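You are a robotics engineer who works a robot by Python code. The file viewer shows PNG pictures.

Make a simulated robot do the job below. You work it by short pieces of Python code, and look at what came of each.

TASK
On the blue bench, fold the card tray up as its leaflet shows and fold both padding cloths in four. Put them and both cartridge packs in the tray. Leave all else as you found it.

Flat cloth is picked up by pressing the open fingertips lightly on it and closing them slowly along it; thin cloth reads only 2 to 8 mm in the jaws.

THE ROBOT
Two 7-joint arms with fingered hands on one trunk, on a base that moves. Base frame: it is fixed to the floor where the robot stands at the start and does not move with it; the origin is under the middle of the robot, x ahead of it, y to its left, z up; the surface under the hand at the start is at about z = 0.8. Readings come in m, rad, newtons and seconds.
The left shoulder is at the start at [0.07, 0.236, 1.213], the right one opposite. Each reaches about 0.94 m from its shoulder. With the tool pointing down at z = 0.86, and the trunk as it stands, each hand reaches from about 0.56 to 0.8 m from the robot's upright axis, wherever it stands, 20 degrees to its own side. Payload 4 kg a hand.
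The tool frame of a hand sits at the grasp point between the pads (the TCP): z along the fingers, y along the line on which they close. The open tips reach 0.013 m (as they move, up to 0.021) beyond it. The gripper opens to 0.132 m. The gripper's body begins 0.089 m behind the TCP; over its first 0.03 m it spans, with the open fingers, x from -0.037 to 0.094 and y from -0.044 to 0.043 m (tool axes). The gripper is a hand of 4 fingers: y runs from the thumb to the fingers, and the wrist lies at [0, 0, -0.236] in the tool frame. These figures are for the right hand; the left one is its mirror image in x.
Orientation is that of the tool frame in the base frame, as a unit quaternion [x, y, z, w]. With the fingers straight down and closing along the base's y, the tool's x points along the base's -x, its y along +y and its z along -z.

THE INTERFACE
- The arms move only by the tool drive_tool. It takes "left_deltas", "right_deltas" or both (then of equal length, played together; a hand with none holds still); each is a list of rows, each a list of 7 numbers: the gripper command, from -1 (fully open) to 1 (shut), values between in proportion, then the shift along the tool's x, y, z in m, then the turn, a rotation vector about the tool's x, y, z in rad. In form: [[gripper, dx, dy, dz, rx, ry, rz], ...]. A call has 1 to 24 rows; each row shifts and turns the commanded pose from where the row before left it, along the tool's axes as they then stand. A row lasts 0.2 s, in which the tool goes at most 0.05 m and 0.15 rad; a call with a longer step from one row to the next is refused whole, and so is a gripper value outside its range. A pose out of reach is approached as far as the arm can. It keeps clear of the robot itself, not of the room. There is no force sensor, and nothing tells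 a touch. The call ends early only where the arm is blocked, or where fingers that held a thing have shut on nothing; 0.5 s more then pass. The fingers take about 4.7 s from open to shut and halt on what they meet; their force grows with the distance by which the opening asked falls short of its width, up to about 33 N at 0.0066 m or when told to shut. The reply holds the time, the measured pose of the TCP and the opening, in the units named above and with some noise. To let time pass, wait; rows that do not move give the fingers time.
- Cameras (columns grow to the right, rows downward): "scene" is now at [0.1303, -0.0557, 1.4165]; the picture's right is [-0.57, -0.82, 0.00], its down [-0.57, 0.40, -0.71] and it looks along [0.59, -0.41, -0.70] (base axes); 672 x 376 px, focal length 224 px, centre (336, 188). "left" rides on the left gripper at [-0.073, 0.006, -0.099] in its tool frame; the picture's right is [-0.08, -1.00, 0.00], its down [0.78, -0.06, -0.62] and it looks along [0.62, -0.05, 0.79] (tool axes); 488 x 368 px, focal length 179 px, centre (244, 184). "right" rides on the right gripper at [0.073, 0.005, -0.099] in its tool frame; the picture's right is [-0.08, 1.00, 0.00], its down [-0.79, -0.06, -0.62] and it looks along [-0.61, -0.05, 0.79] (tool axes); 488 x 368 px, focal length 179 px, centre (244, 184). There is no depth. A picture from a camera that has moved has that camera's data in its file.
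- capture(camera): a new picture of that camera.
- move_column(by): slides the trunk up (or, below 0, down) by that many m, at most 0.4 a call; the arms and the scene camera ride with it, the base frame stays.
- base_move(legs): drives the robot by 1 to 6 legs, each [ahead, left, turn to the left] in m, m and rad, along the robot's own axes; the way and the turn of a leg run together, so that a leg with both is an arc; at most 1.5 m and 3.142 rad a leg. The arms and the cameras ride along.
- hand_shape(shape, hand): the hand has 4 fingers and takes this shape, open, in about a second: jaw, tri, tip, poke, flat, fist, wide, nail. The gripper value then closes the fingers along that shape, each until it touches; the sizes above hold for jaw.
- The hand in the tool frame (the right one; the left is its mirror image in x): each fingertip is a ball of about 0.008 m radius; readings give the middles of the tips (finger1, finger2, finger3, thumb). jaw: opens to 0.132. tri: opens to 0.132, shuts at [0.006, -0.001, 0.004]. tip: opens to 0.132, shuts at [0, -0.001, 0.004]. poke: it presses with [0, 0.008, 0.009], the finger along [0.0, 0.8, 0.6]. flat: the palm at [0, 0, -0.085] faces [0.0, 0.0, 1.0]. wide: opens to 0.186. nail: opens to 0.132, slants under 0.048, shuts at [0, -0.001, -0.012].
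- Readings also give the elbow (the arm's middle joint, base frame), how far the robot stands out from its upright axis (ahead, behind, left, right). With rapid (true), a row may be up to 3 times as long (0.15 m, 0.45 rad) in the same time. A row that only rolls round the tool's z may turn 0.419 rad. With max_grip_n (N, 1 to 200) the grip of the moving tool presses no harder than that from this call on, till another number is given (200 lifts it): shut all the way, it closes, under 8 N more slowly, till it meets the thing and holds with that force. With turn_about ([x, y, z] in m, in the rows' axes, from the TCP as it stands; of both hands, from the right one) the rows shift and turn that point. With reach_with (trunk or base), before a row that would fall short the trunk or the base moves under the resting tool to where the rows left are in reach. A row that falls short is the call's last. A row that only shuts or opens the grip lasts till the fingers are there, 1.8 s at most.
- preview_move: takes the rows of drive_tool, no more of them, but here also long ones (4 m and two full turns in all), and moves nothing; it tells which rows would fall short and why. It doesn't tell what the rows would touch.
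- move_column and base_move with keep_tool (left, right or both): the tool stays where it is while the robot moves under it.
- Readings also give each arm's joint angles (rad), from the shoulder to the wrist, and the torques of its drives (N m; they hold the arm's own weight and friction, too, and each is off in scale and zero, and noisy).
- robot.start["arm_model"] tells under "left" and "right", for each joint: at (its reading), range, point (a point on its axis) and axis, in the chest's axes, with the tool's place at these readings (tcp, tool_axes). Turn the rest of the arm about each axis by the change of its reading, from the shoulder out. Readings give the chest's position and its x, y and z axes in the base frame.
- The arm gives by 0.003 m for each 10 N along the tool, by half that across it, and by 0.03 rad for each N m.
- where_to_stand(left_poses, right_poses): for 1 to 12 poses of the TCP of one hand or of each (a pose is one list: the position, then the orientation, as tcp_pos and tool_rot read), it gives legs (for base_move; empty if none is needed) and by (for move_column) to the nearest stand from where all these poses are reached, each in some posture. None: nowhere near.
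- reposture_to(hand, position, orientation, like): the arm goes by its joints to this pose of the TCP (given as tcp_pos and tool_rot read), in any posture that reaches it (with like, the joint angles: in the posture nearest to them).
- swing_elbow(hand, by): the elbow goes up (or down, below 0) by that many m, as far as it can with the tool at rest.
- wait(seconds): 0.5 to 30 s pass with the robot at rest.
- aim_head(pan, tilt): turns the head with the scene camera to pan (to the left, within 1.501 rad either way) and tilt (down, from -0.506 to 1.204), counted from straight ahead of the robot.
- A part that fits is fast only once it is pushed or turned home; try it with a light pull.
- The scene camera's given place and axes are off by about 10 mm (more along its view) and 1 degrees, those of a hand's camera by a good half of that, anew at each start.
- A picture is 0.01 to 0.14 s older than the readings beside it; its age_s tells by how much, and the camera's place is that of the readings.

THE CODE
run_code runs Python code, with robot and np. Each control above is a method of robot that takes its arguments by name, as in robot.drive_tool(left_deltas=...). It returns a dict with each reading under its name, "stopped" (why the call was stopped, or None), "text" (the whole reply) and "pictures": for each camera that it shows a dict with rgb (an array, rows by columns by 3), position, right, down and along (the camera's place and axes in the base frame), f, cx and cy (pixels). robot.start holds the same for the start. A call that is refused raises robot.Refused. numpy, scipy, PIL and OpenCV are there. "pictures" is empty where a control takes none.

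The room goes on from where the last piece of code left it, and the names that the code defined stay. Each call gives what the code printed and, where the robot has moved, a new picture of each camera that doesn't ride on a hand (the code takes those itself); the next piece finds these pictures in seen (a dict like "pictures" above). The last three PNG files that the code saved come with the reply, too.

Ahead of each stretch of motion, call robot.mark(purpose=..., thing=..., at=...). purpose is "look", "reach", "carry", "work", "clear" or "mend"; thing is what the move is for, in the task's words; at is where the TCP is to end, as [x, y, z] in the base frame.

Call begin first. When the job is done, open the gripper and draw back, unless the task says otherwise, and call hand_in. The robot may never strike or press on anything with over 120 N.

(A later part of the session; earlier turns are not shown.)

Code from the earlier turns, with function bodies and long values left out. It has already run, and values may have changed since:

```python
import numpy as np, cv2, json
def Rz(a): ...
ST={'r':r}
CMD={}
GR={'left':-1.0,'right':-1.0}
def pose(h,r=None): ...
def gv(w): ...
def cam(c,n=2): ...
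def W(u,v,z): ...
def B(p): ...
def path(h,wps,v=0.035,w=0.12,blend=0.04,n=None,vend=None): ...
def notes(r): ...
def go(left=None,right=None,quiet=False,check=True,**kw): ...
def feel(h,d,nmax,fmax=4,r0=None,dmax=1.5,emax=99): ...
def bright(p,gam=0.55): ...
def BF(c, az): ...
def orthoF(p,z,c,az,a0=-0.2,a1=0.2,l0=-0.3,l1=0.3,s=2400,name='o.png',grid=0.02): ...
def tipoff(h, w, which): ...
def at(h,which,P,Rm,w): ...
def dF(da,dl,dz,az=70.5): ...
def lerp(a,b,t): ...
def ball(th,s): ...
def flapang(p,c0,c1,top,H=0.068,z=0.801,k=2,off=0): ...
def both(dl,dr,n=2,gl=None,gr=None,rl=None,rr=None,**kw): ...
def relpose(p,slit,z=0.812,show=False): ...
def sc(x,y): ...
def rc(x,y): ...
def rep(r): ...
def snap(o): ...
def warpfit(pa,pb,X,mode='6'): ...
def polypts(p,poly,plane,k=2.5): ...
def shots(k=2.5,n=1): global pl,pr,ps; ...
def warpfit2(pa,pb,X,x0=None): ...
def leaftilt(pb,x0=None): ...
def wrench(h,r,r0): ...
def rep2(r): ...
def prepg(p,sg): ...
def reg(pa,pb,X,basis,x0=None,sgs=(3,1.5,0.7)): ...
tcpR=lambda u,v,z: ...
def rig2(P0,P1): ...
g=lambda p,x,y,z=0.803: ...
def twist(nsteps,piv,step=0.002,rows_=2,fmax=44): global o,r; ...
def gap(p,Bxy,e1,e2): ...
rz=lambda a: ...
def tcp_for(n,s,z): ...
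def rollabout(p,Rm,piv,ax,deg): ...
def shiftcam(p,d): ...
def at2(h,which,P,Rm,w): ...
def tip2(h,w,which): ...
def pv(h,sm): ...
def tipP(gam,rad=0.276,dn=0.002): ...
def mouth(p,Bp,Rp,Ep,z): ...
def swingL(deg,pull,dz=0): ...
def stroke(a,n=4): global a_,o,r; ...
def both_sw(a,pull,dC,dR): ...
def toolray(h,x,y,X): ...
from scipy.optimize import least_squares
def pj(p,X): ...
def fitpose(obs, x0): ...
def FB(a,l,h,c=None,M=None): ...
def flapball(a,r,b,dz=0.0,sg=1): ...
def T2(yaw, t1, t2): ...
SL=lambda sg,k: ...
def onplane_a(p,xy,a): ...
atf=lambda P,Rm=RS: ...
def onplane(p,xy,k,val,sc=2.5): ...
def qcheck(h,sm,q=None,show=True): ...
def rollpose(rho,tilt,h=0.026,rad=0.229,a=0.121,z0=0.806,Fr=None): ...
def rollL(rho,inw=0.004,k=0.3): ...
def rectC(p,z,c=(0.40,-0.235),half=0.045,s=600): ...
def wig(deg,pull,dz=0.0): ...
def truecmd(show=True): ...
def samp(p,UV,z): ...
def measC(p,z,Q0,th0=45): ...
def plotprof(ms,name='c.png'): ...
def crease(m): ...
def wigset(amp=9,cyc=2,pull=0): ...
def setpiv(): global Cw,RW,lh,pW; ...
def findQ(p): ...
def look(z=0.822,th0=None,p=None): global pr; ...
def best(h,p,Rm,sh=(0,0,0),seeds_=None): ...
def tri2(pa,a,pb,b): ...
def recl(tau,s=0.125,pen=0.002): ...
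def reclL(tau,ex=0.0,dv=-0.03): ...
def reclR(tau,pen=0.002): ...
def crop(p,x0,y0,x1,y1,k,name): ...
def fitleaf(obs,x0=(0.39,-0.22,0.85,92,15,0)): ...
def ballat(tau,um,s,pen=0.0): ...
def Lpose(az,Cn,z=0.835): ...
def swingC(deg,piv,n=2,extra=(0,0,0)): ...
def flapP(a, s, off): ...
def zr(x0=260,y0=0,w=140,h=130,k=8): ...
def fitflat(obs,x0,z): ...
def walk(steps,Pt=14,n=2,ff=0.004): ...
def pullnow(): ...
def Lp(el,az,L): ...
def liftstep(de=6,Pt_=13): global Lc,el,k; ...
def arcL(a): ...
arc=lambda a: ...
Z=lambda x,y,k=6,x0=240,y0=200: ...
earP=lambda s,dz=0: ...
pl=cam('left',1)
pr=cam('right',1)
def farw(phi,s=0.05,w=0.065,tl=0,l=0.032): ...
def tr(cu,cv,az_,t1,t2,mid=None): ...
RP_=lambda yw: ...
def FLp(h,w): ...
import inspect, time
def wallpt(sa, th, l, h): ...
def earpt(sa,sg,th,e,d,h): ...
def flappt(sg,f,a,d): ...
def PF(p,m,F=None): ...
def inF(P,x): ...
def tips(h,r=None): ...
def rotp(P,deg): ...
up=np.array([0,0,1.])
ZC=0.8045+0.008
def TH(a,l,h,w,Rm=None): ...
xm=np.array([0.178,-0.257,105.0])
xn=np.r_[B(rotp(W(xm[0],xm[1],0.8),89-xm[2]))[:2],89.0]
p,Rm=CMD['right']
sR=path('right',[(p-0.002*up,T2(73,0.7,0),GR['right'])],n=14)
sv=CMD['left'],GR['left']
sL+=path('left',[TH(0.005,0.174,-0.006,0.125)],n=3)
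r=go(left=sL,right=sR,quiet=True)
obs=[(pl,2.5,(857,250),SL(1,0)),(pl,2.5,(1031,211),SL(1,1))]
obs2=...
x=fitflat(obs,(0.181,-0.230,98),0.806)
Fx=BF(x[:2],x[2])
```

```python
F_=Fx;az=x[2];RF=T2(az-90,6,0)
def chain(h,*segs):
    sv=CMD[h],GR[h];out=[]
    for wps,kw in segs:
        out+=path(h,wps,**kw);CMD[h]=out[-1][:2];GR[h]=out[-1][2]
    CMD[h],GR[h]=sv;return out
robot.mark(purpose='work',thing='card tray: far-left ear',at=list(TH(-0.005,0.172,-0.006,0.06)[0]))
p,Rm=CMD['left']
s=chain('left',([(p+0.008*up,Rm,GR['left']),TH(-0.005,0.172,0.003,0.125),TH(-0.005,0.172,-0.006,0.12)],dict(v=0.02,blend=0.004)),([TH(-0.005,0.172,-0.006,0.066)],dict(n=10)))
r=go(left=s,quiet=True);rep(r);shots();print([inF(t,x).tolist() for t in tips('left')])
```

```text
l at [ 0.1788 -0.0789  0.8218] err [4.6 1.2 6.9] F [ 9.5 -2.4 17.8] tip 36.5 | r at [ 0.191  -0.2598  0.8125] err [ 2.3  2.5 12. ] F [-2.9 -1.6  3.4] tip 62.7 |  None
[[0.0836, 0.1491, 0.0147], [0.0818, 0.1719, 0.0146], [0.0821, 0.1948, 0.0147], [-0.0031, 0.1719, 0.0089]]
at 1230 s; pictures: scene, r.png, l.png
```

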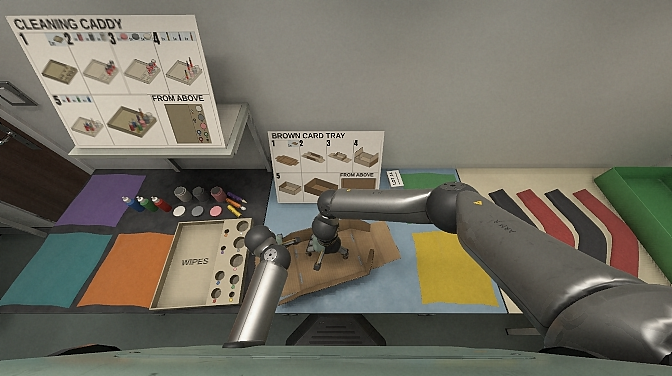

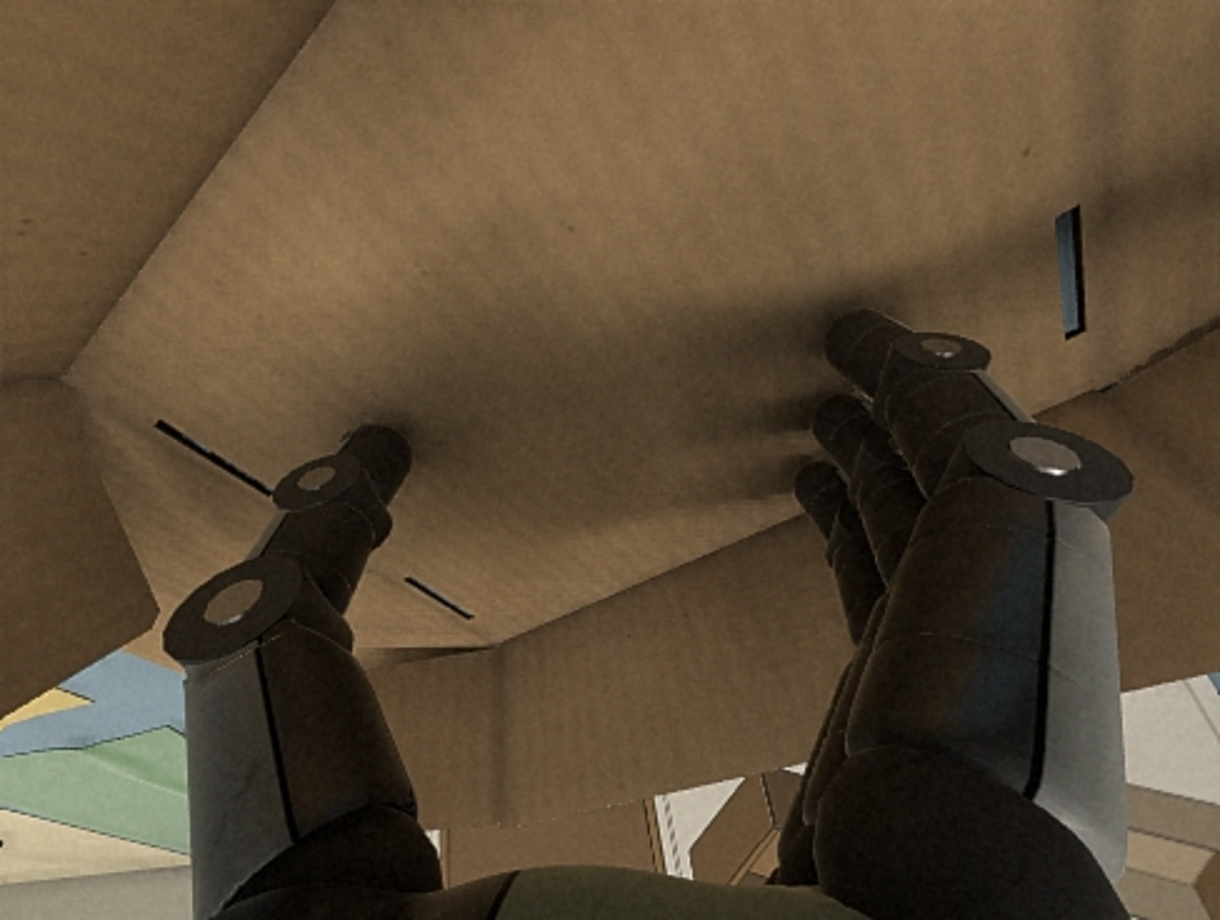

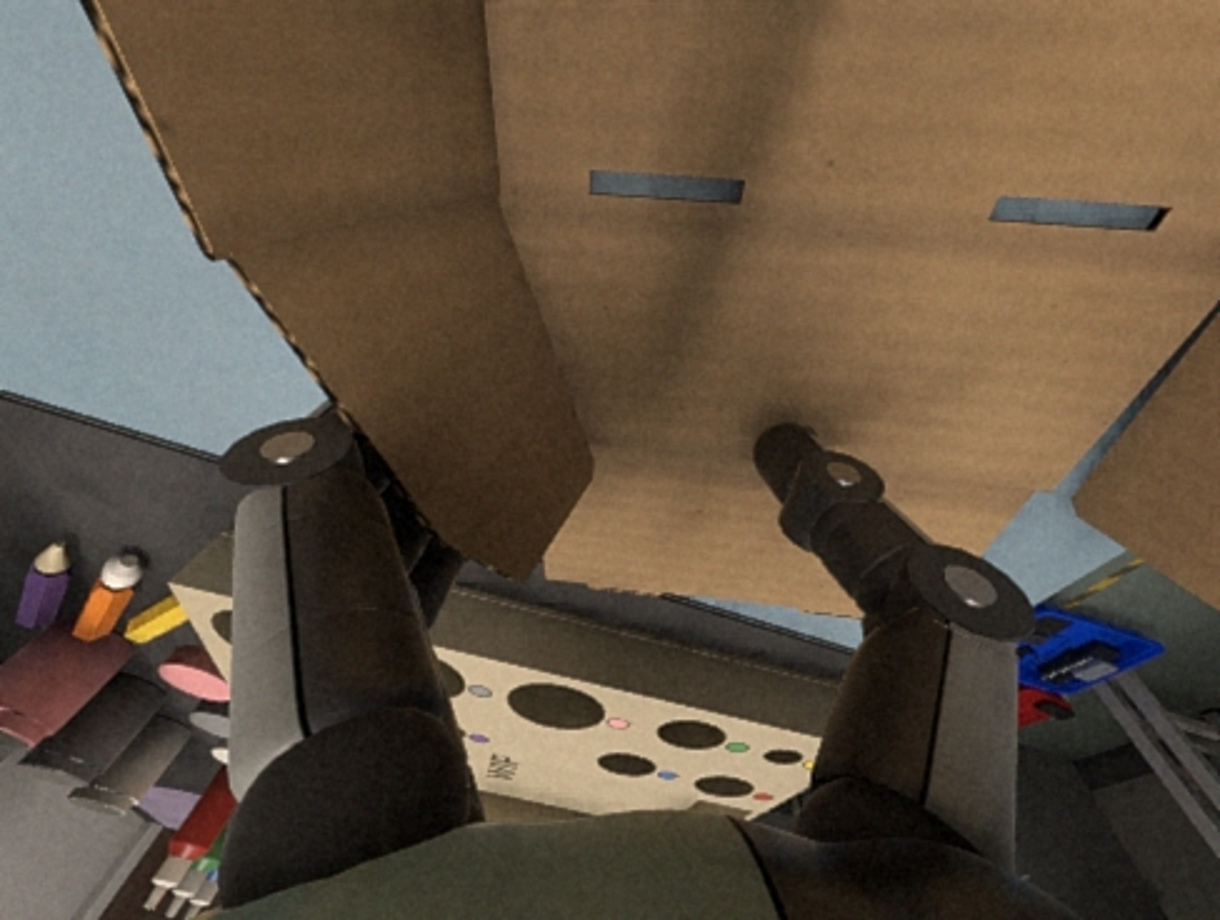

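```python
s=chain('left',([TH(-0.005,0.172,-0.005,0.04)],dict(n=5)),([TH(-0.008,0.168,0.004,0.04),TH(-0.012,0.132,0.005,0.04)],dict(v=0.012,blend=0.006)))
try: r=go(left=s,quiet=True)
except RuntimeError as e: print(e)
r=ST['r'];rep(r);shots();print([inF(t,x).tolist() for t in tips('left')])
```

```text
t 1232.7 stopped stopped in row 11 (left hand): the held thing left the tool; the commanded pose is now the measured one
left [0.3751 0.0592 0.8264] err mm [1.5 0.7 1.8] rot [-0.001 -0.002 -0.003] w 0.0411 q [-0.24 -0.08 -0.34  1.74  1.04 -1.32 -0.48] tau [1.79, -3.68, -2.17, 10.04, -0.35, -0.01, -0.03]
right [ 0.379  -0.0797  0.8137] err mm [ 4.9  2.2 13.2] rot [0.006 0.008 0.02 ] w 0.1105 q [ 0.93  0.09 -1.78  1.26 -1.09 -0.51  1.39] tau [15.08, -2.94, 5.44, 3.28, -0.11, 0.13, 0.03]
cut short: stopped in row 11 (left hand): the held thing left the tool; the commanded pose is now the measured one ["left joints allow a turn about the tool's z of: [6.109, -0.175]", 'stopped in row 11 (left hand): the held thing left the tool; the commanded pose is now the measured one']
l at [ 0.1668 -0.123   0.8264] err [0. 0. 0.] F [ 5.2 -1.4  4.3] tip 27.4 | r at [ 0.1932 -0.2594  0.8137] err [ 4.4  3.  13.2] F [ -0.3  -0.5 -17.9] tip 61.3 |  stopped in row 11 (left hand): the held thing left the tool; the commanded pose is now the measured one
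[[0.0525, 0.1096, 0.0186], [0.0467, 0.1321, 0.0187], [0.0468, 0.1552, 0.0167], [-0.0096, 0.1331, 0.0143]]
at 1233 s; pictures: scene, r.png, l.png
```

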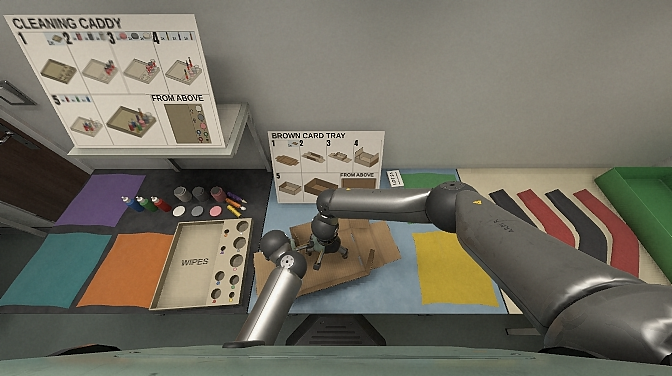

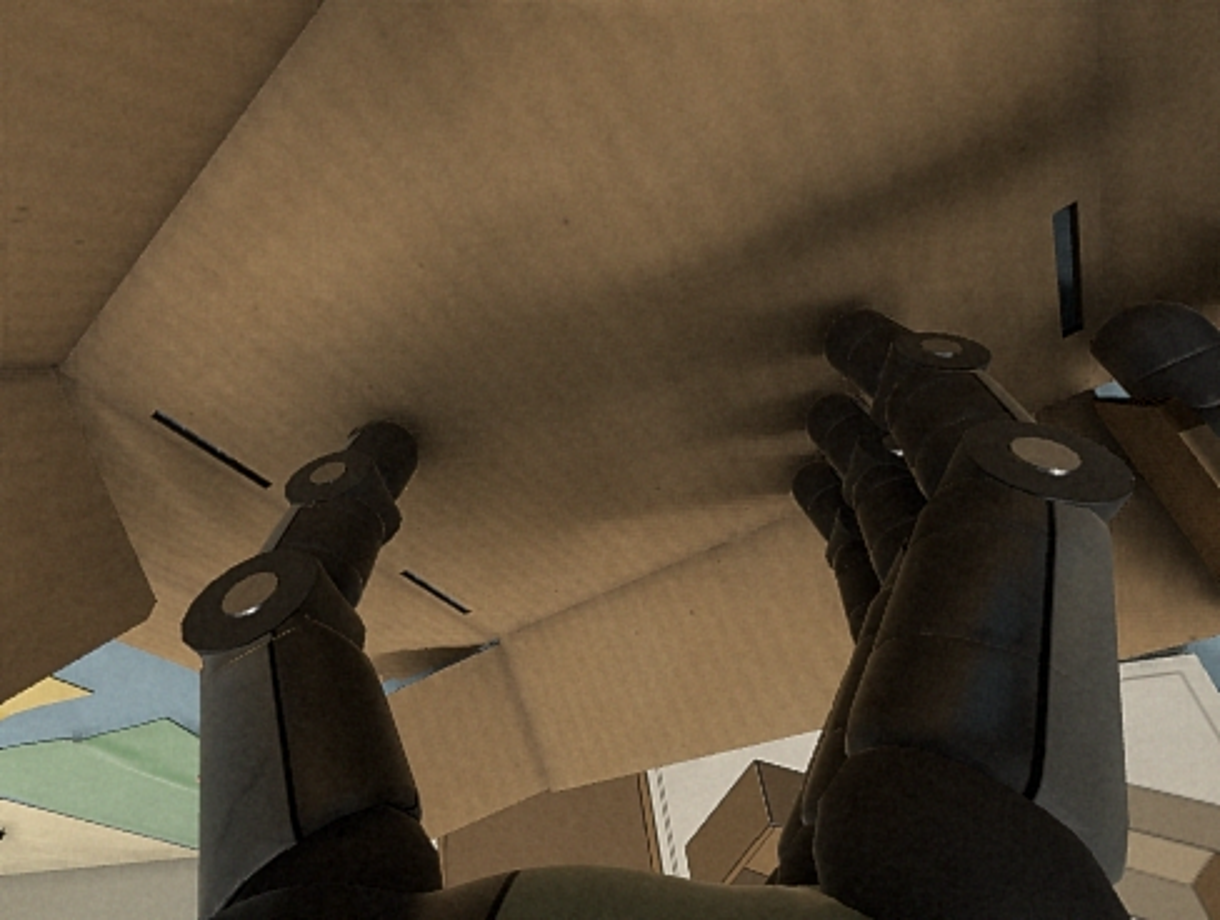

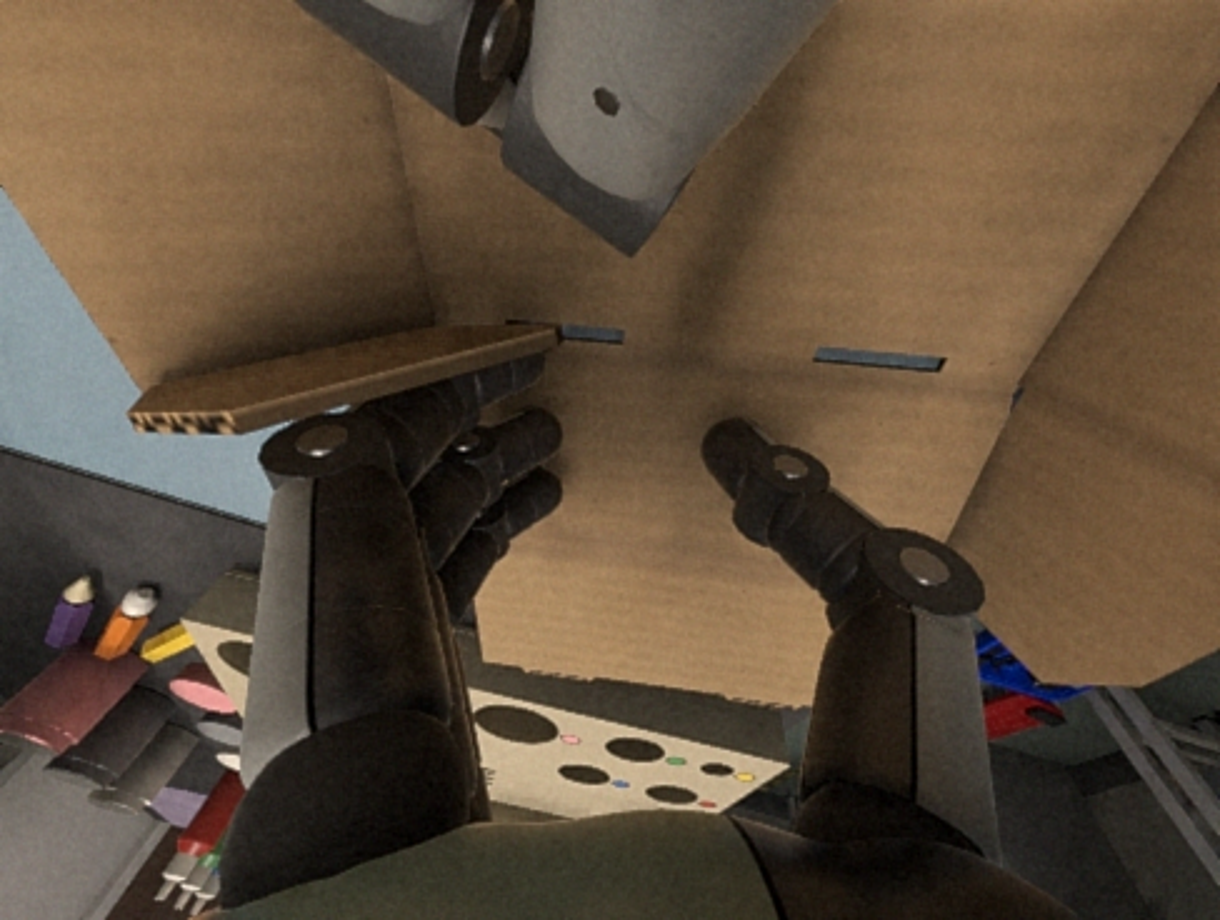

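```python
def FG(a,l,h,w,Rm): return at('left','f2',F_(a,l,ZC+h),Rm,w)
GR['left']=gv(0.04)
for t2 in (0,-6):
  RN=T2(az-90,-5,t2)
  wps=[TH(-0.015,0.158,0.02,0.045),TH(-0.04,0.165,0.075,0.09),FG(0.003,0.168,0.07,0.132,RN),FG(0.003,0.168,0.02,0.132,RN),FG(0.003,0.168,-0.004,0.132,RN)]
  s=path('left',wps,v=0.03,blend=0.02);print(len(s),pv('left',s))
  sv=CMD['left'],GR['left']
  s2=chain('left',(wps,dict(v=0.03,blend=0.02)),([FG(0.003,0.168,-0.004,0.04,RN),FG(0.003,0.125,0.006,0.04,RN)],dict()));print(pv('left',s2))
```

```text
21 every row is in reach
every row is in reach
21 every row is in reach
every row is in reach
at 1233 s; pictures: scene
```

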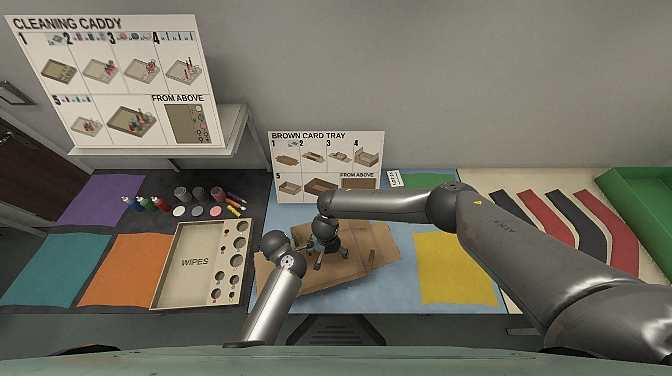

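```python
RN=T2(az-90,-5,0)
wps=[TH(-0.015,0.158,0.02,0.045),TH(-0.04,0.165,0.075,0.09),FG(0.003,0.163,0.07,0.132,RN),FG(0.003,0.163,0.02,0.132,RN),FG(0.003,0.163,-0.004,0.132,RN)]
robot.mark(purpose='reach',thing='card tray: near-left ear',at=list(wps[-1][0]))
r=go(left=path('left',wps,v=0.03,blend=0.02),quiet=True);rep(r);shots();print([inF(t,x).tolist() for t in tips('left')])
```

```text
l at [ 0.0714 -0.1182  0.8215] err [-1.7 -1.5  1.6] F [10.5 -6.7  4.6] tip 67.9 | r at [ 0.1912 -0.2596  0.8126] err [ 2.5  2.7 12.1] F [ -0.3  -0.2 -19.3] tip 62.3 |  None
[[0.0007, 0.1391, 0.0044], [0.0017, 0.1617, 0.005], [0.0014, 0.1849, 0.0044], [-0.1483, 0.1627, 0.0178]]
at 1238 s; pictures: scene, r.png, l.png
```

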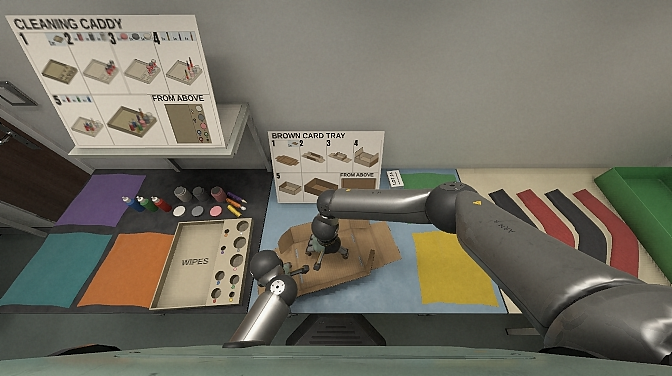

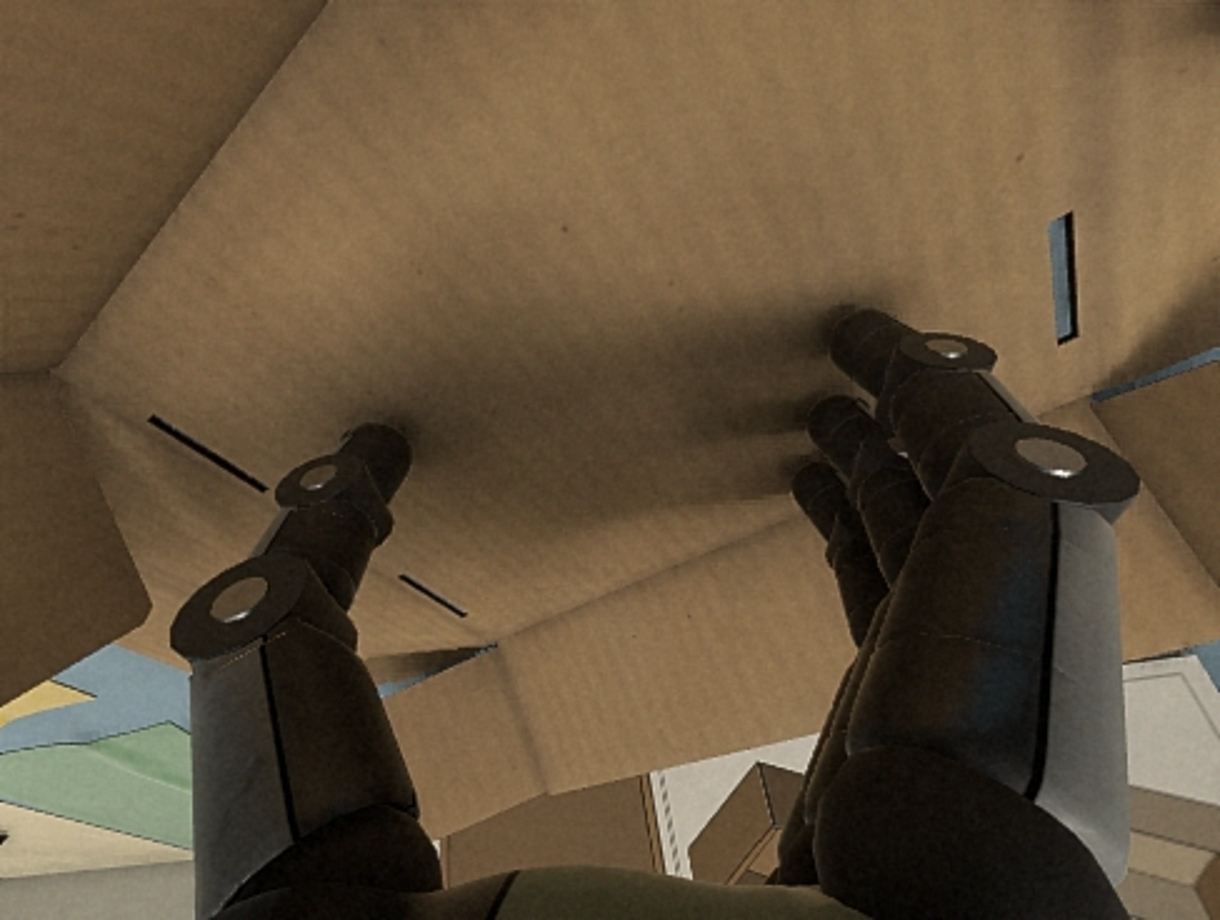

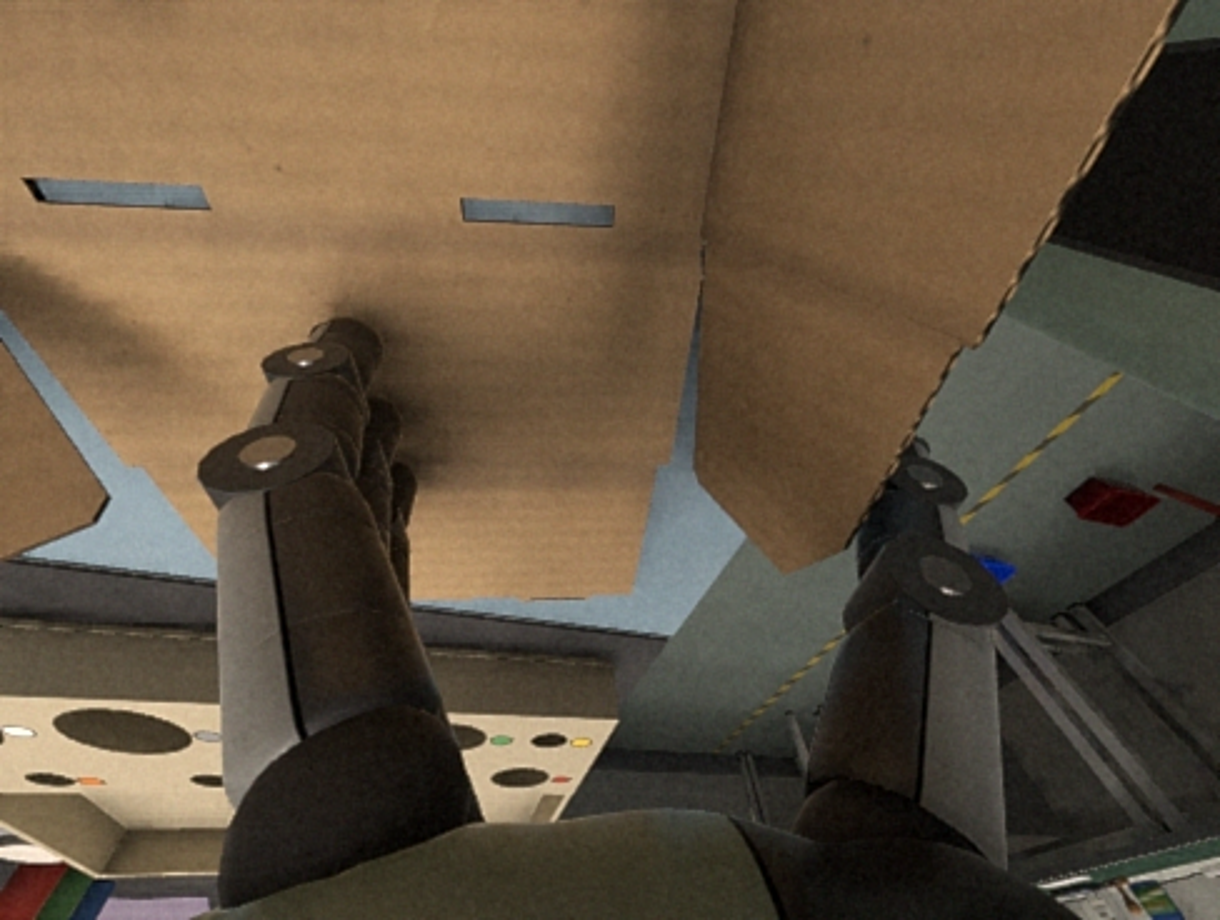

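```python
print([(e,PF(pl,earpt(1,1,63,e,0.06,0.004))) for e in (15,30,45,60)])
robot.mark(purpose='work',thing='card tray: near-left ear',at=list(FG(0.003,0.163,-0.008,0.06,RN)[0]))
s=chain('left',([FG(0.003,0.163,-0.008,0.128,RN)],dict(n=2)),([FG(0.003,0.163,-0.008,0.062,RN)],dict(n=12)))
try: r=go(left=s,quiet=True)
except RuntimeError as e: print(e)
r=ST['r'];rep(r);shots();print([inF(t,x).tolist() for t in tips('left')])
```

```text
[(15, array([ 73., 454.])), (30, array([ 90., 451.])), (45, array([ 94., 433.])), (60, array([ 82., 396.]))]
l at [ 0.1106 -0.1093  0.8202] err [ 3.8 -1.7  7.3] F [15.9 -4.5 19.3] tip 34.8 | r at [ 0.1913 -0.2599  0.8126] err [ 2.6  2.4 12.1] F [ -1.9   0.8 -19.3] tip 61.8 |  None
[[0.0086, 0.1376, 0.0067], [0.0089, 0.1602, 0.0069], [0.0099, 0.1837, 0.0063], [-0.0666, 0.1606, 0.0132]]
at 1241 s; pictures: scene, r.png, l.png
```

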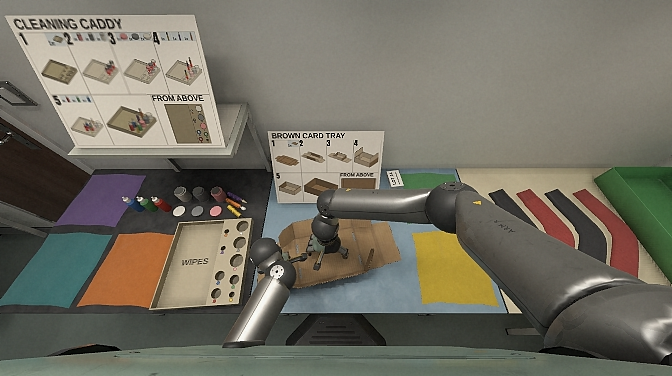

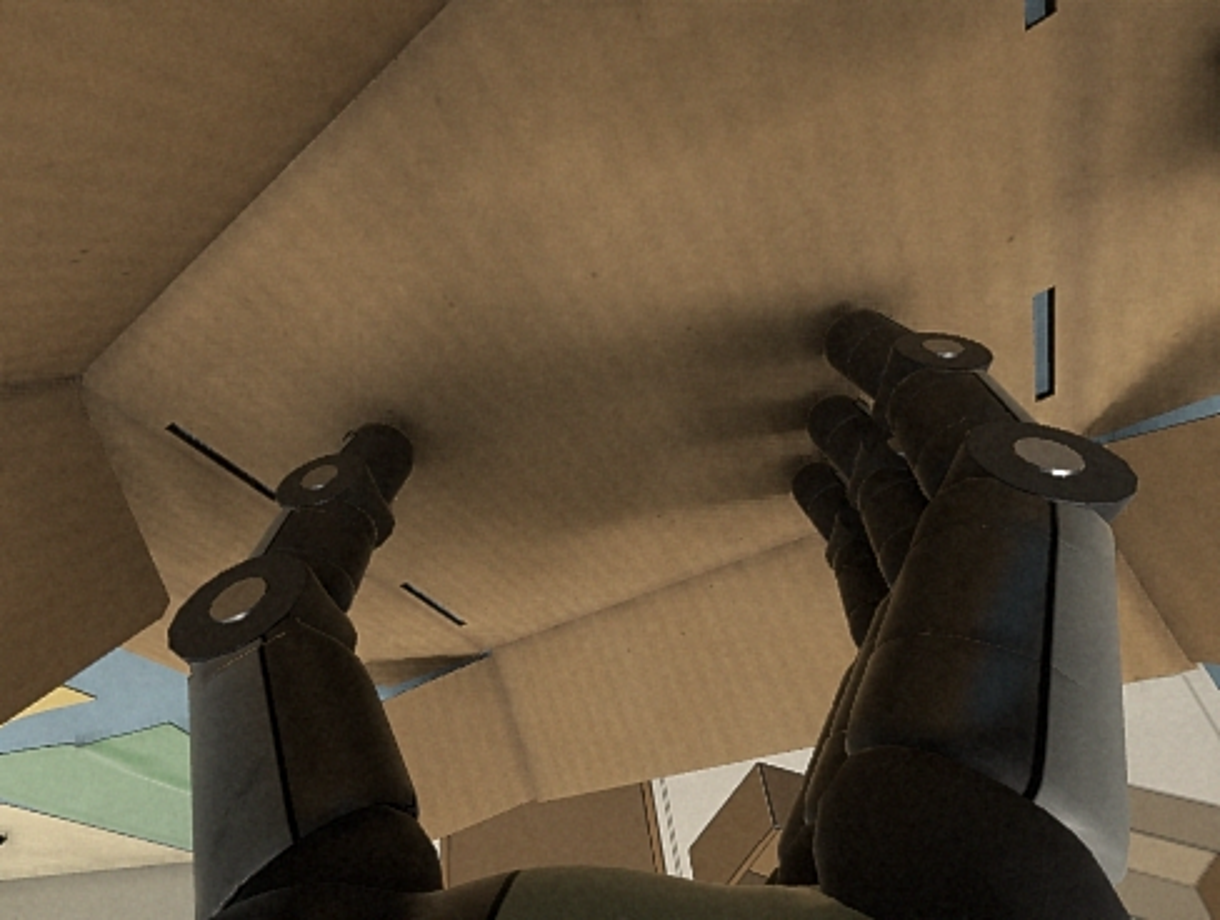

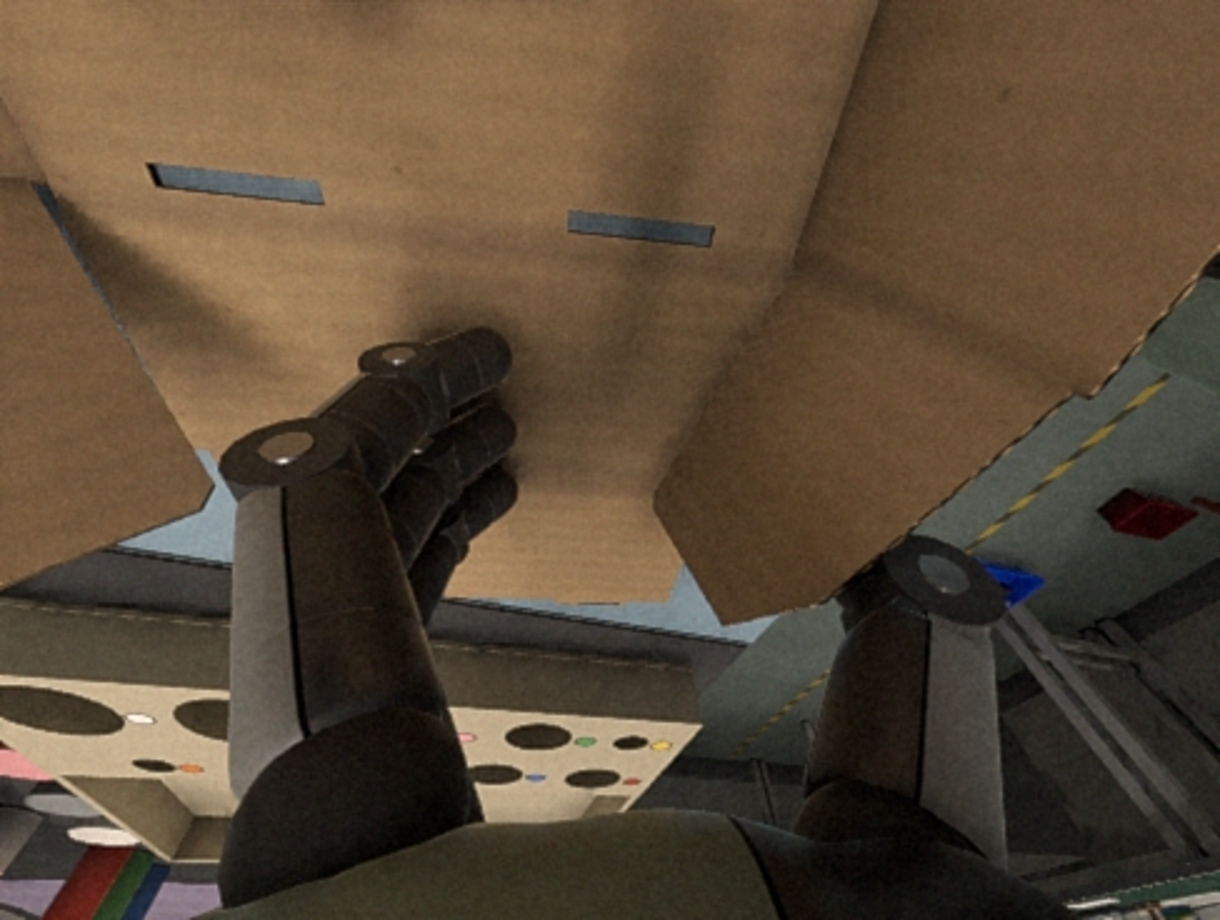

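```python
obs=[(pl,2.5,(152,175),SL(1,0)),(pl,2.5,(322,193),SL(1,1)),(pl,2.5,(568,221),SL(1,2)),(pl,2.5,(713,237),SL(1,3))]
x=fitflat(obs,(0.181,-0.250,98),0.805);F_=BF(x[:2],x[2]);az=x[2]
print([inF(t,x).tolist() for t in tips('left')],[inF(t,x).tolist() for t in tips('right')])
RN2=T2(13,-3,0)
GR['left']=gv(0.06)
s=chain('left',([FG(0.0,0.161,-0.005,0.036,RN)],dict(n=5)),([FG(0.004,0.156,0.006,0.036,RN2),FG(0.01,0.118,0.008,0.036,RN2)],dict(v=0.012,blend=0.006)))
print(pv('left',s))
```

```text
flat [  0.1921  -0.2589 102.1699] rms 1.02
[[-0.0062, 0.1428, 0.0067], [-0.007, 0.1653, 0.0069], [-0.0072, 0.1889, 0.0063], [-0.0824, 0.1618, 0.0132]] [[0.0087, 0.0653, 0.0026], [0.0291, 0.0543, 0.0026], [0.0486, 0.0441, 0.0032], [-0.0312, -0.058, 0.0027]]
every row is in reach
at 1241 s; pictures: scene
```

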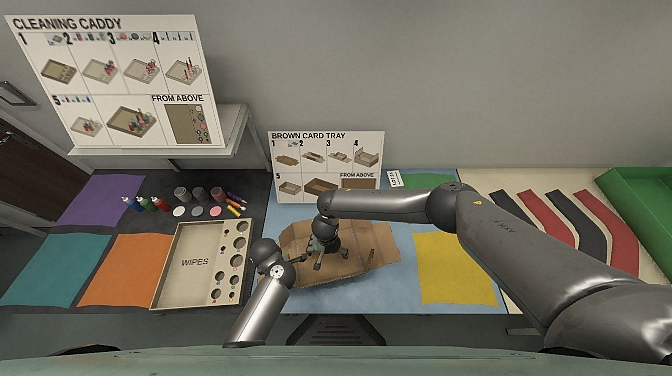

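```python
p,Rm=CMD['right'];dl=F_(0,-0.025,0)-F_(0,0,0)
sR=path('right',[(p+0.009*up,Rm,GR['right']),(p+0.009*up+dl,Rm,GR['right']),(p+dl,Rm,GR['right'])],n=6,blend=0.004)
s=chain('left',([FG(-0.008,0.165,-0.006,0.036,RN)],dict(n=7)),([FG(0.0,0.158,0.006,0.036,RN2),FG(0.01,0.114,0.008,0.036,RN2)],dict(v=0.012,blend=0.006)))
try: r=go(left=s,right=sR,quiet=True)
except RuntimeError as e: print(e)
r=ST['r'];rep(r);shots();print([inF(t,x).tolist() for t in tips('left')])
```

```text
l at [ 0.1519 -0.1525  0.8271] err [-0.9 -1.3  0.2] F [ 5.2 -2.4  4.7] tip 12.6 | r at [ 0.1975 -0.2838  0.813 ] err [ 3.5  3.  12.5] F [ -0.7  -0.7 -18.3] tip 61.7 |  None
[[-0.002, 0.0895, 0.0153], [-0.0009, 0.1135, 0.0156], [-0.0012, 0.1357, 0.016], [-0.0382, 0.1123, 0.0187]]
at 1245 s; pictures: scene, r.png, l.png
```

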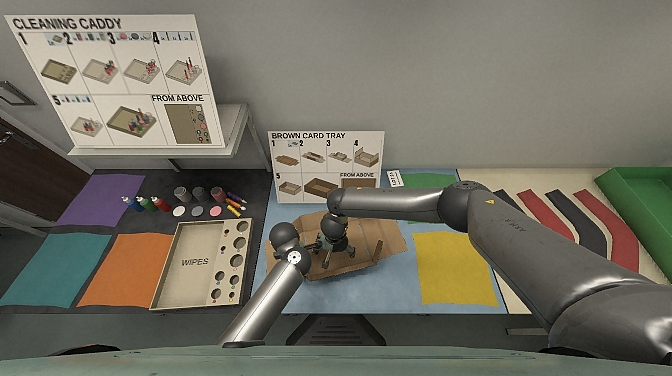

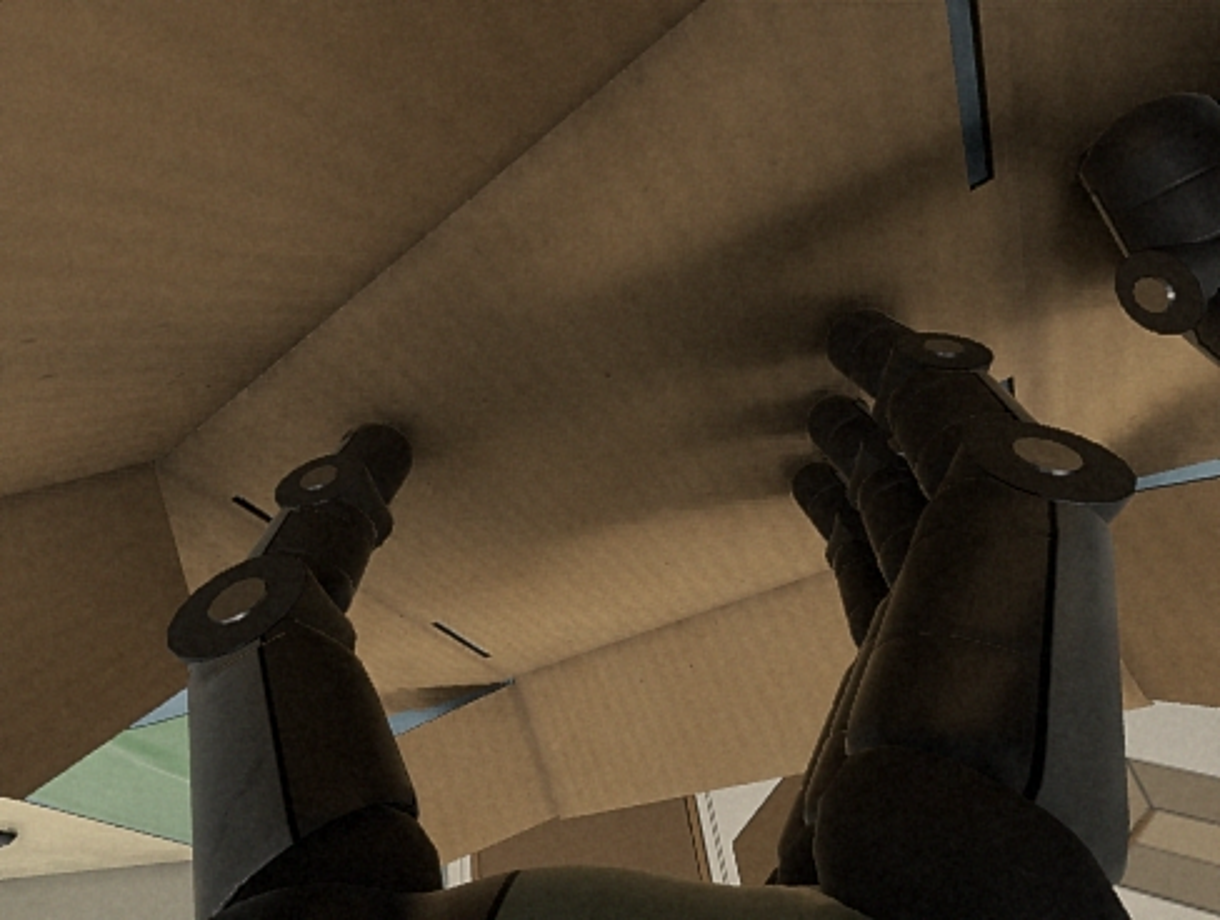

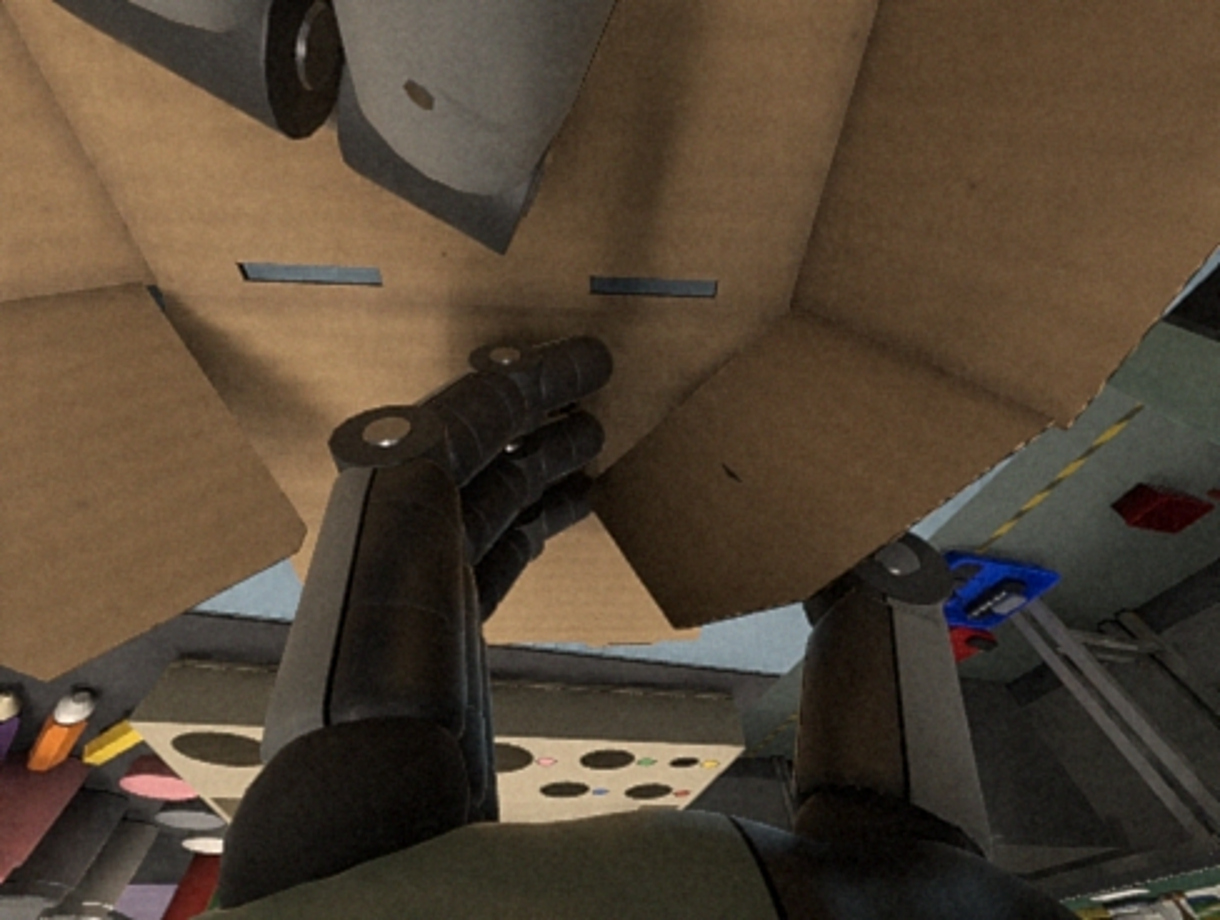

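```python
obs=[(pl,2.5,(240,271),SL(1,0)),(pl,2.5,(381,277),SL(1,1)),(pl,2.5,(591,285),SL(1,2)),(pl,2.5,(717,288),SL(1,3))]
x=fitflat(obs,(0.181,-0.250,98),0.805);F_=BF(x[:2],x[2]);az=x[2]
print([inF(t,x).tolist() for t in tips('left')],[inF(t,x).tolist() for t in tips('right')])
def fitear(p,sa,sg,notch,low,F=None):
    def res(y): return np.r_[PF(p,wallpt(sa,y[0],sg*0.109,0.066),F)*0+pj(p,(F or F_)(*(np.array(wallpt(sa,y[0],sg*0.109,0.066))+[0,0,0.805])))*2.5-notch, pj(p,(F or F_)(*(earpt(sa,sg,y[0],y[1],0.075,0.045)+[0,0,0.805])))*2.5-low]
    s=least_squares(res,[60,40]);print('wall,ear',s.x.round(1),np.abs(s.fun).max().round(1))
fitear(pl,-1,1,(1070,428),(675,627))
print([(e,PF(pl,earpt(1,1,60,e,0.075,0.045))) for e in (15,30,45,60)],'obs (50,680)')
ps=cam('scene',2);crop(ps,230,190,430,330,6,'s.png')
```

```text
flat [  0.2243  -0.2878 103.4493] rms 1.07
[[-0.0247, 0.1251, 0.0153], [-0.0231, 0.1491, 0.0156], [-0.0229, 0.1713, 0.016], [-0.0604, 0.1487, 0.0187]] [[-0.0141, 0.076, 0.003], [0.0061, 0.0645, 0.003], [0.0254, 0.0539, 0.0037], [-0.0571, -0.0461, 0.0023]]
wall,ear [77.3 39.5] 32.9
[(15, array([115., 613.])), (30, array([134., 628.])), (45, array([137., 630.])), (60, array([119., 612.]))] obs (50,680)
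at 1245 s; pictures: s.png
```

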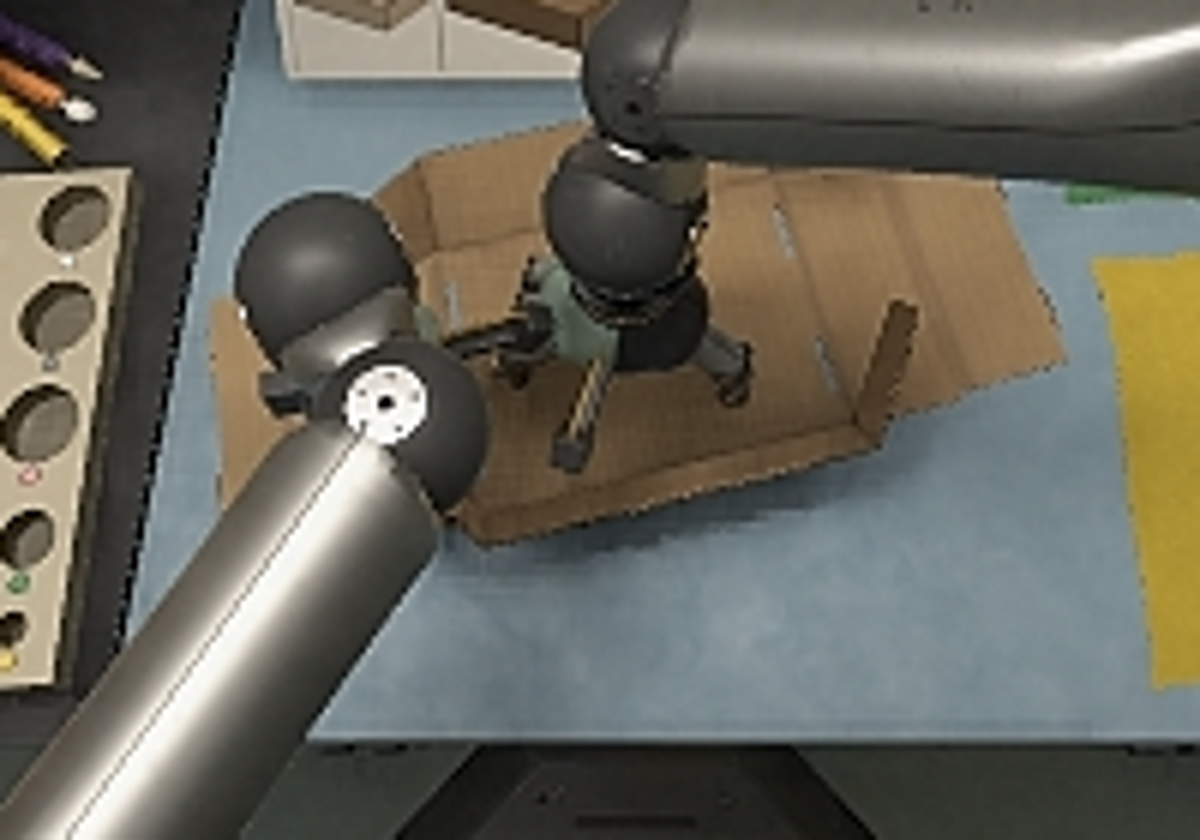

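```python
old={h:CMD[h] for h in CMD}
print(truecmd())
for h in CMD: print(h,np.round(B(old[h][0]),4),np.round(B(CMD[h][0]),4),np.round(B(pose(h)[0]),4))
```

```text
left true cmd [ 0.1519 -0.1531  0.8267] my cmd [ 0.1528 -0.1512  0.8269] meas [ 0.1519 -0.1525  0.8271]
right true cmd [ 0.1966 -0.2839  0.8124] my cmd [ 0.194  -0.2868  0.8005] meas [ 0.1975 -0.2838  0.813 ]
{'left': array([0.3555, 0.0319, 0.8267]), 'right': array([ 0.3784, -0.1045,  0.8124])}
left [ 0.1528 -0.1512  0.8269] [ 0.1528 -0.1512  0.8269] [ 0.1519 -0.1525  0.8271]
right [ 0.194  -0.2868  0.8005] [ 0.194  -0.2868  0.8005] [ 0.1975 -0.2838  0.813 ]
at 1245 s; pictures: scene
```

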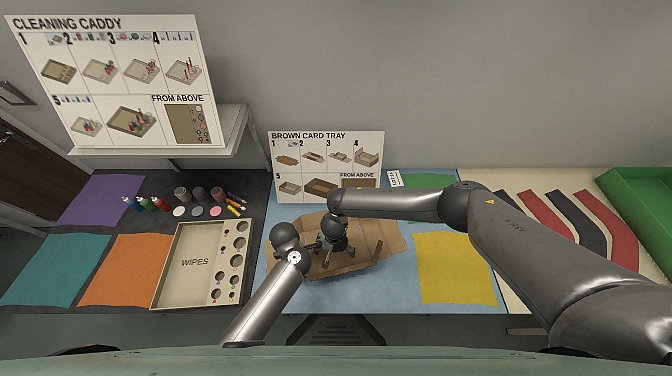

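```python
src=inspect.getsource(go).replace("brief(r);sync(r,list(sm));","brief(r);sync(r,['left','right'] if r['stopped'] else list(sm));")
exec(src)
CMD['right']=(truecmd(False)['right'],pose('right')[1]);CMD['left']=(truecmd(False)['left'],CMD['left'][1])
p,Rm=CMD['right'];Rr=T2(az-8,0.7,0)
Pc=F_(0.006,-0.022,0.8125)
sR=chain('right',([(p+0.003*up,Rm,GR['right']),(Pc+0.004*up,Rr,GR['right'])],dict(n=6,blend=0.003)),([(Pc-0.009*up,Rr,GR['right'])],dict(n=3)))
pl_,Rl=CMD['left']
sL=path('left',[(pl_-0.010*up,Rl,GR['left'])],n=1)
r=go(left=sL,right=[(p,Rm,GR['right'])]+sR,quiet=True);rep(r);shots()
obs=None
```

```text
l at [ 0.1523 -0.1531  0.8187] err [ 0.4 -0.1  2. ] F [ 5.9 -1.4  8.8] tip 12.6 | r at [ 0.2369 -0.3074  0.812 ] err [1.6 0.4 8.5] F [-3.8 -2.4  0.6] tip 61.7 |  None
at 1247 s; pictures: scene, r.png, l.png
```

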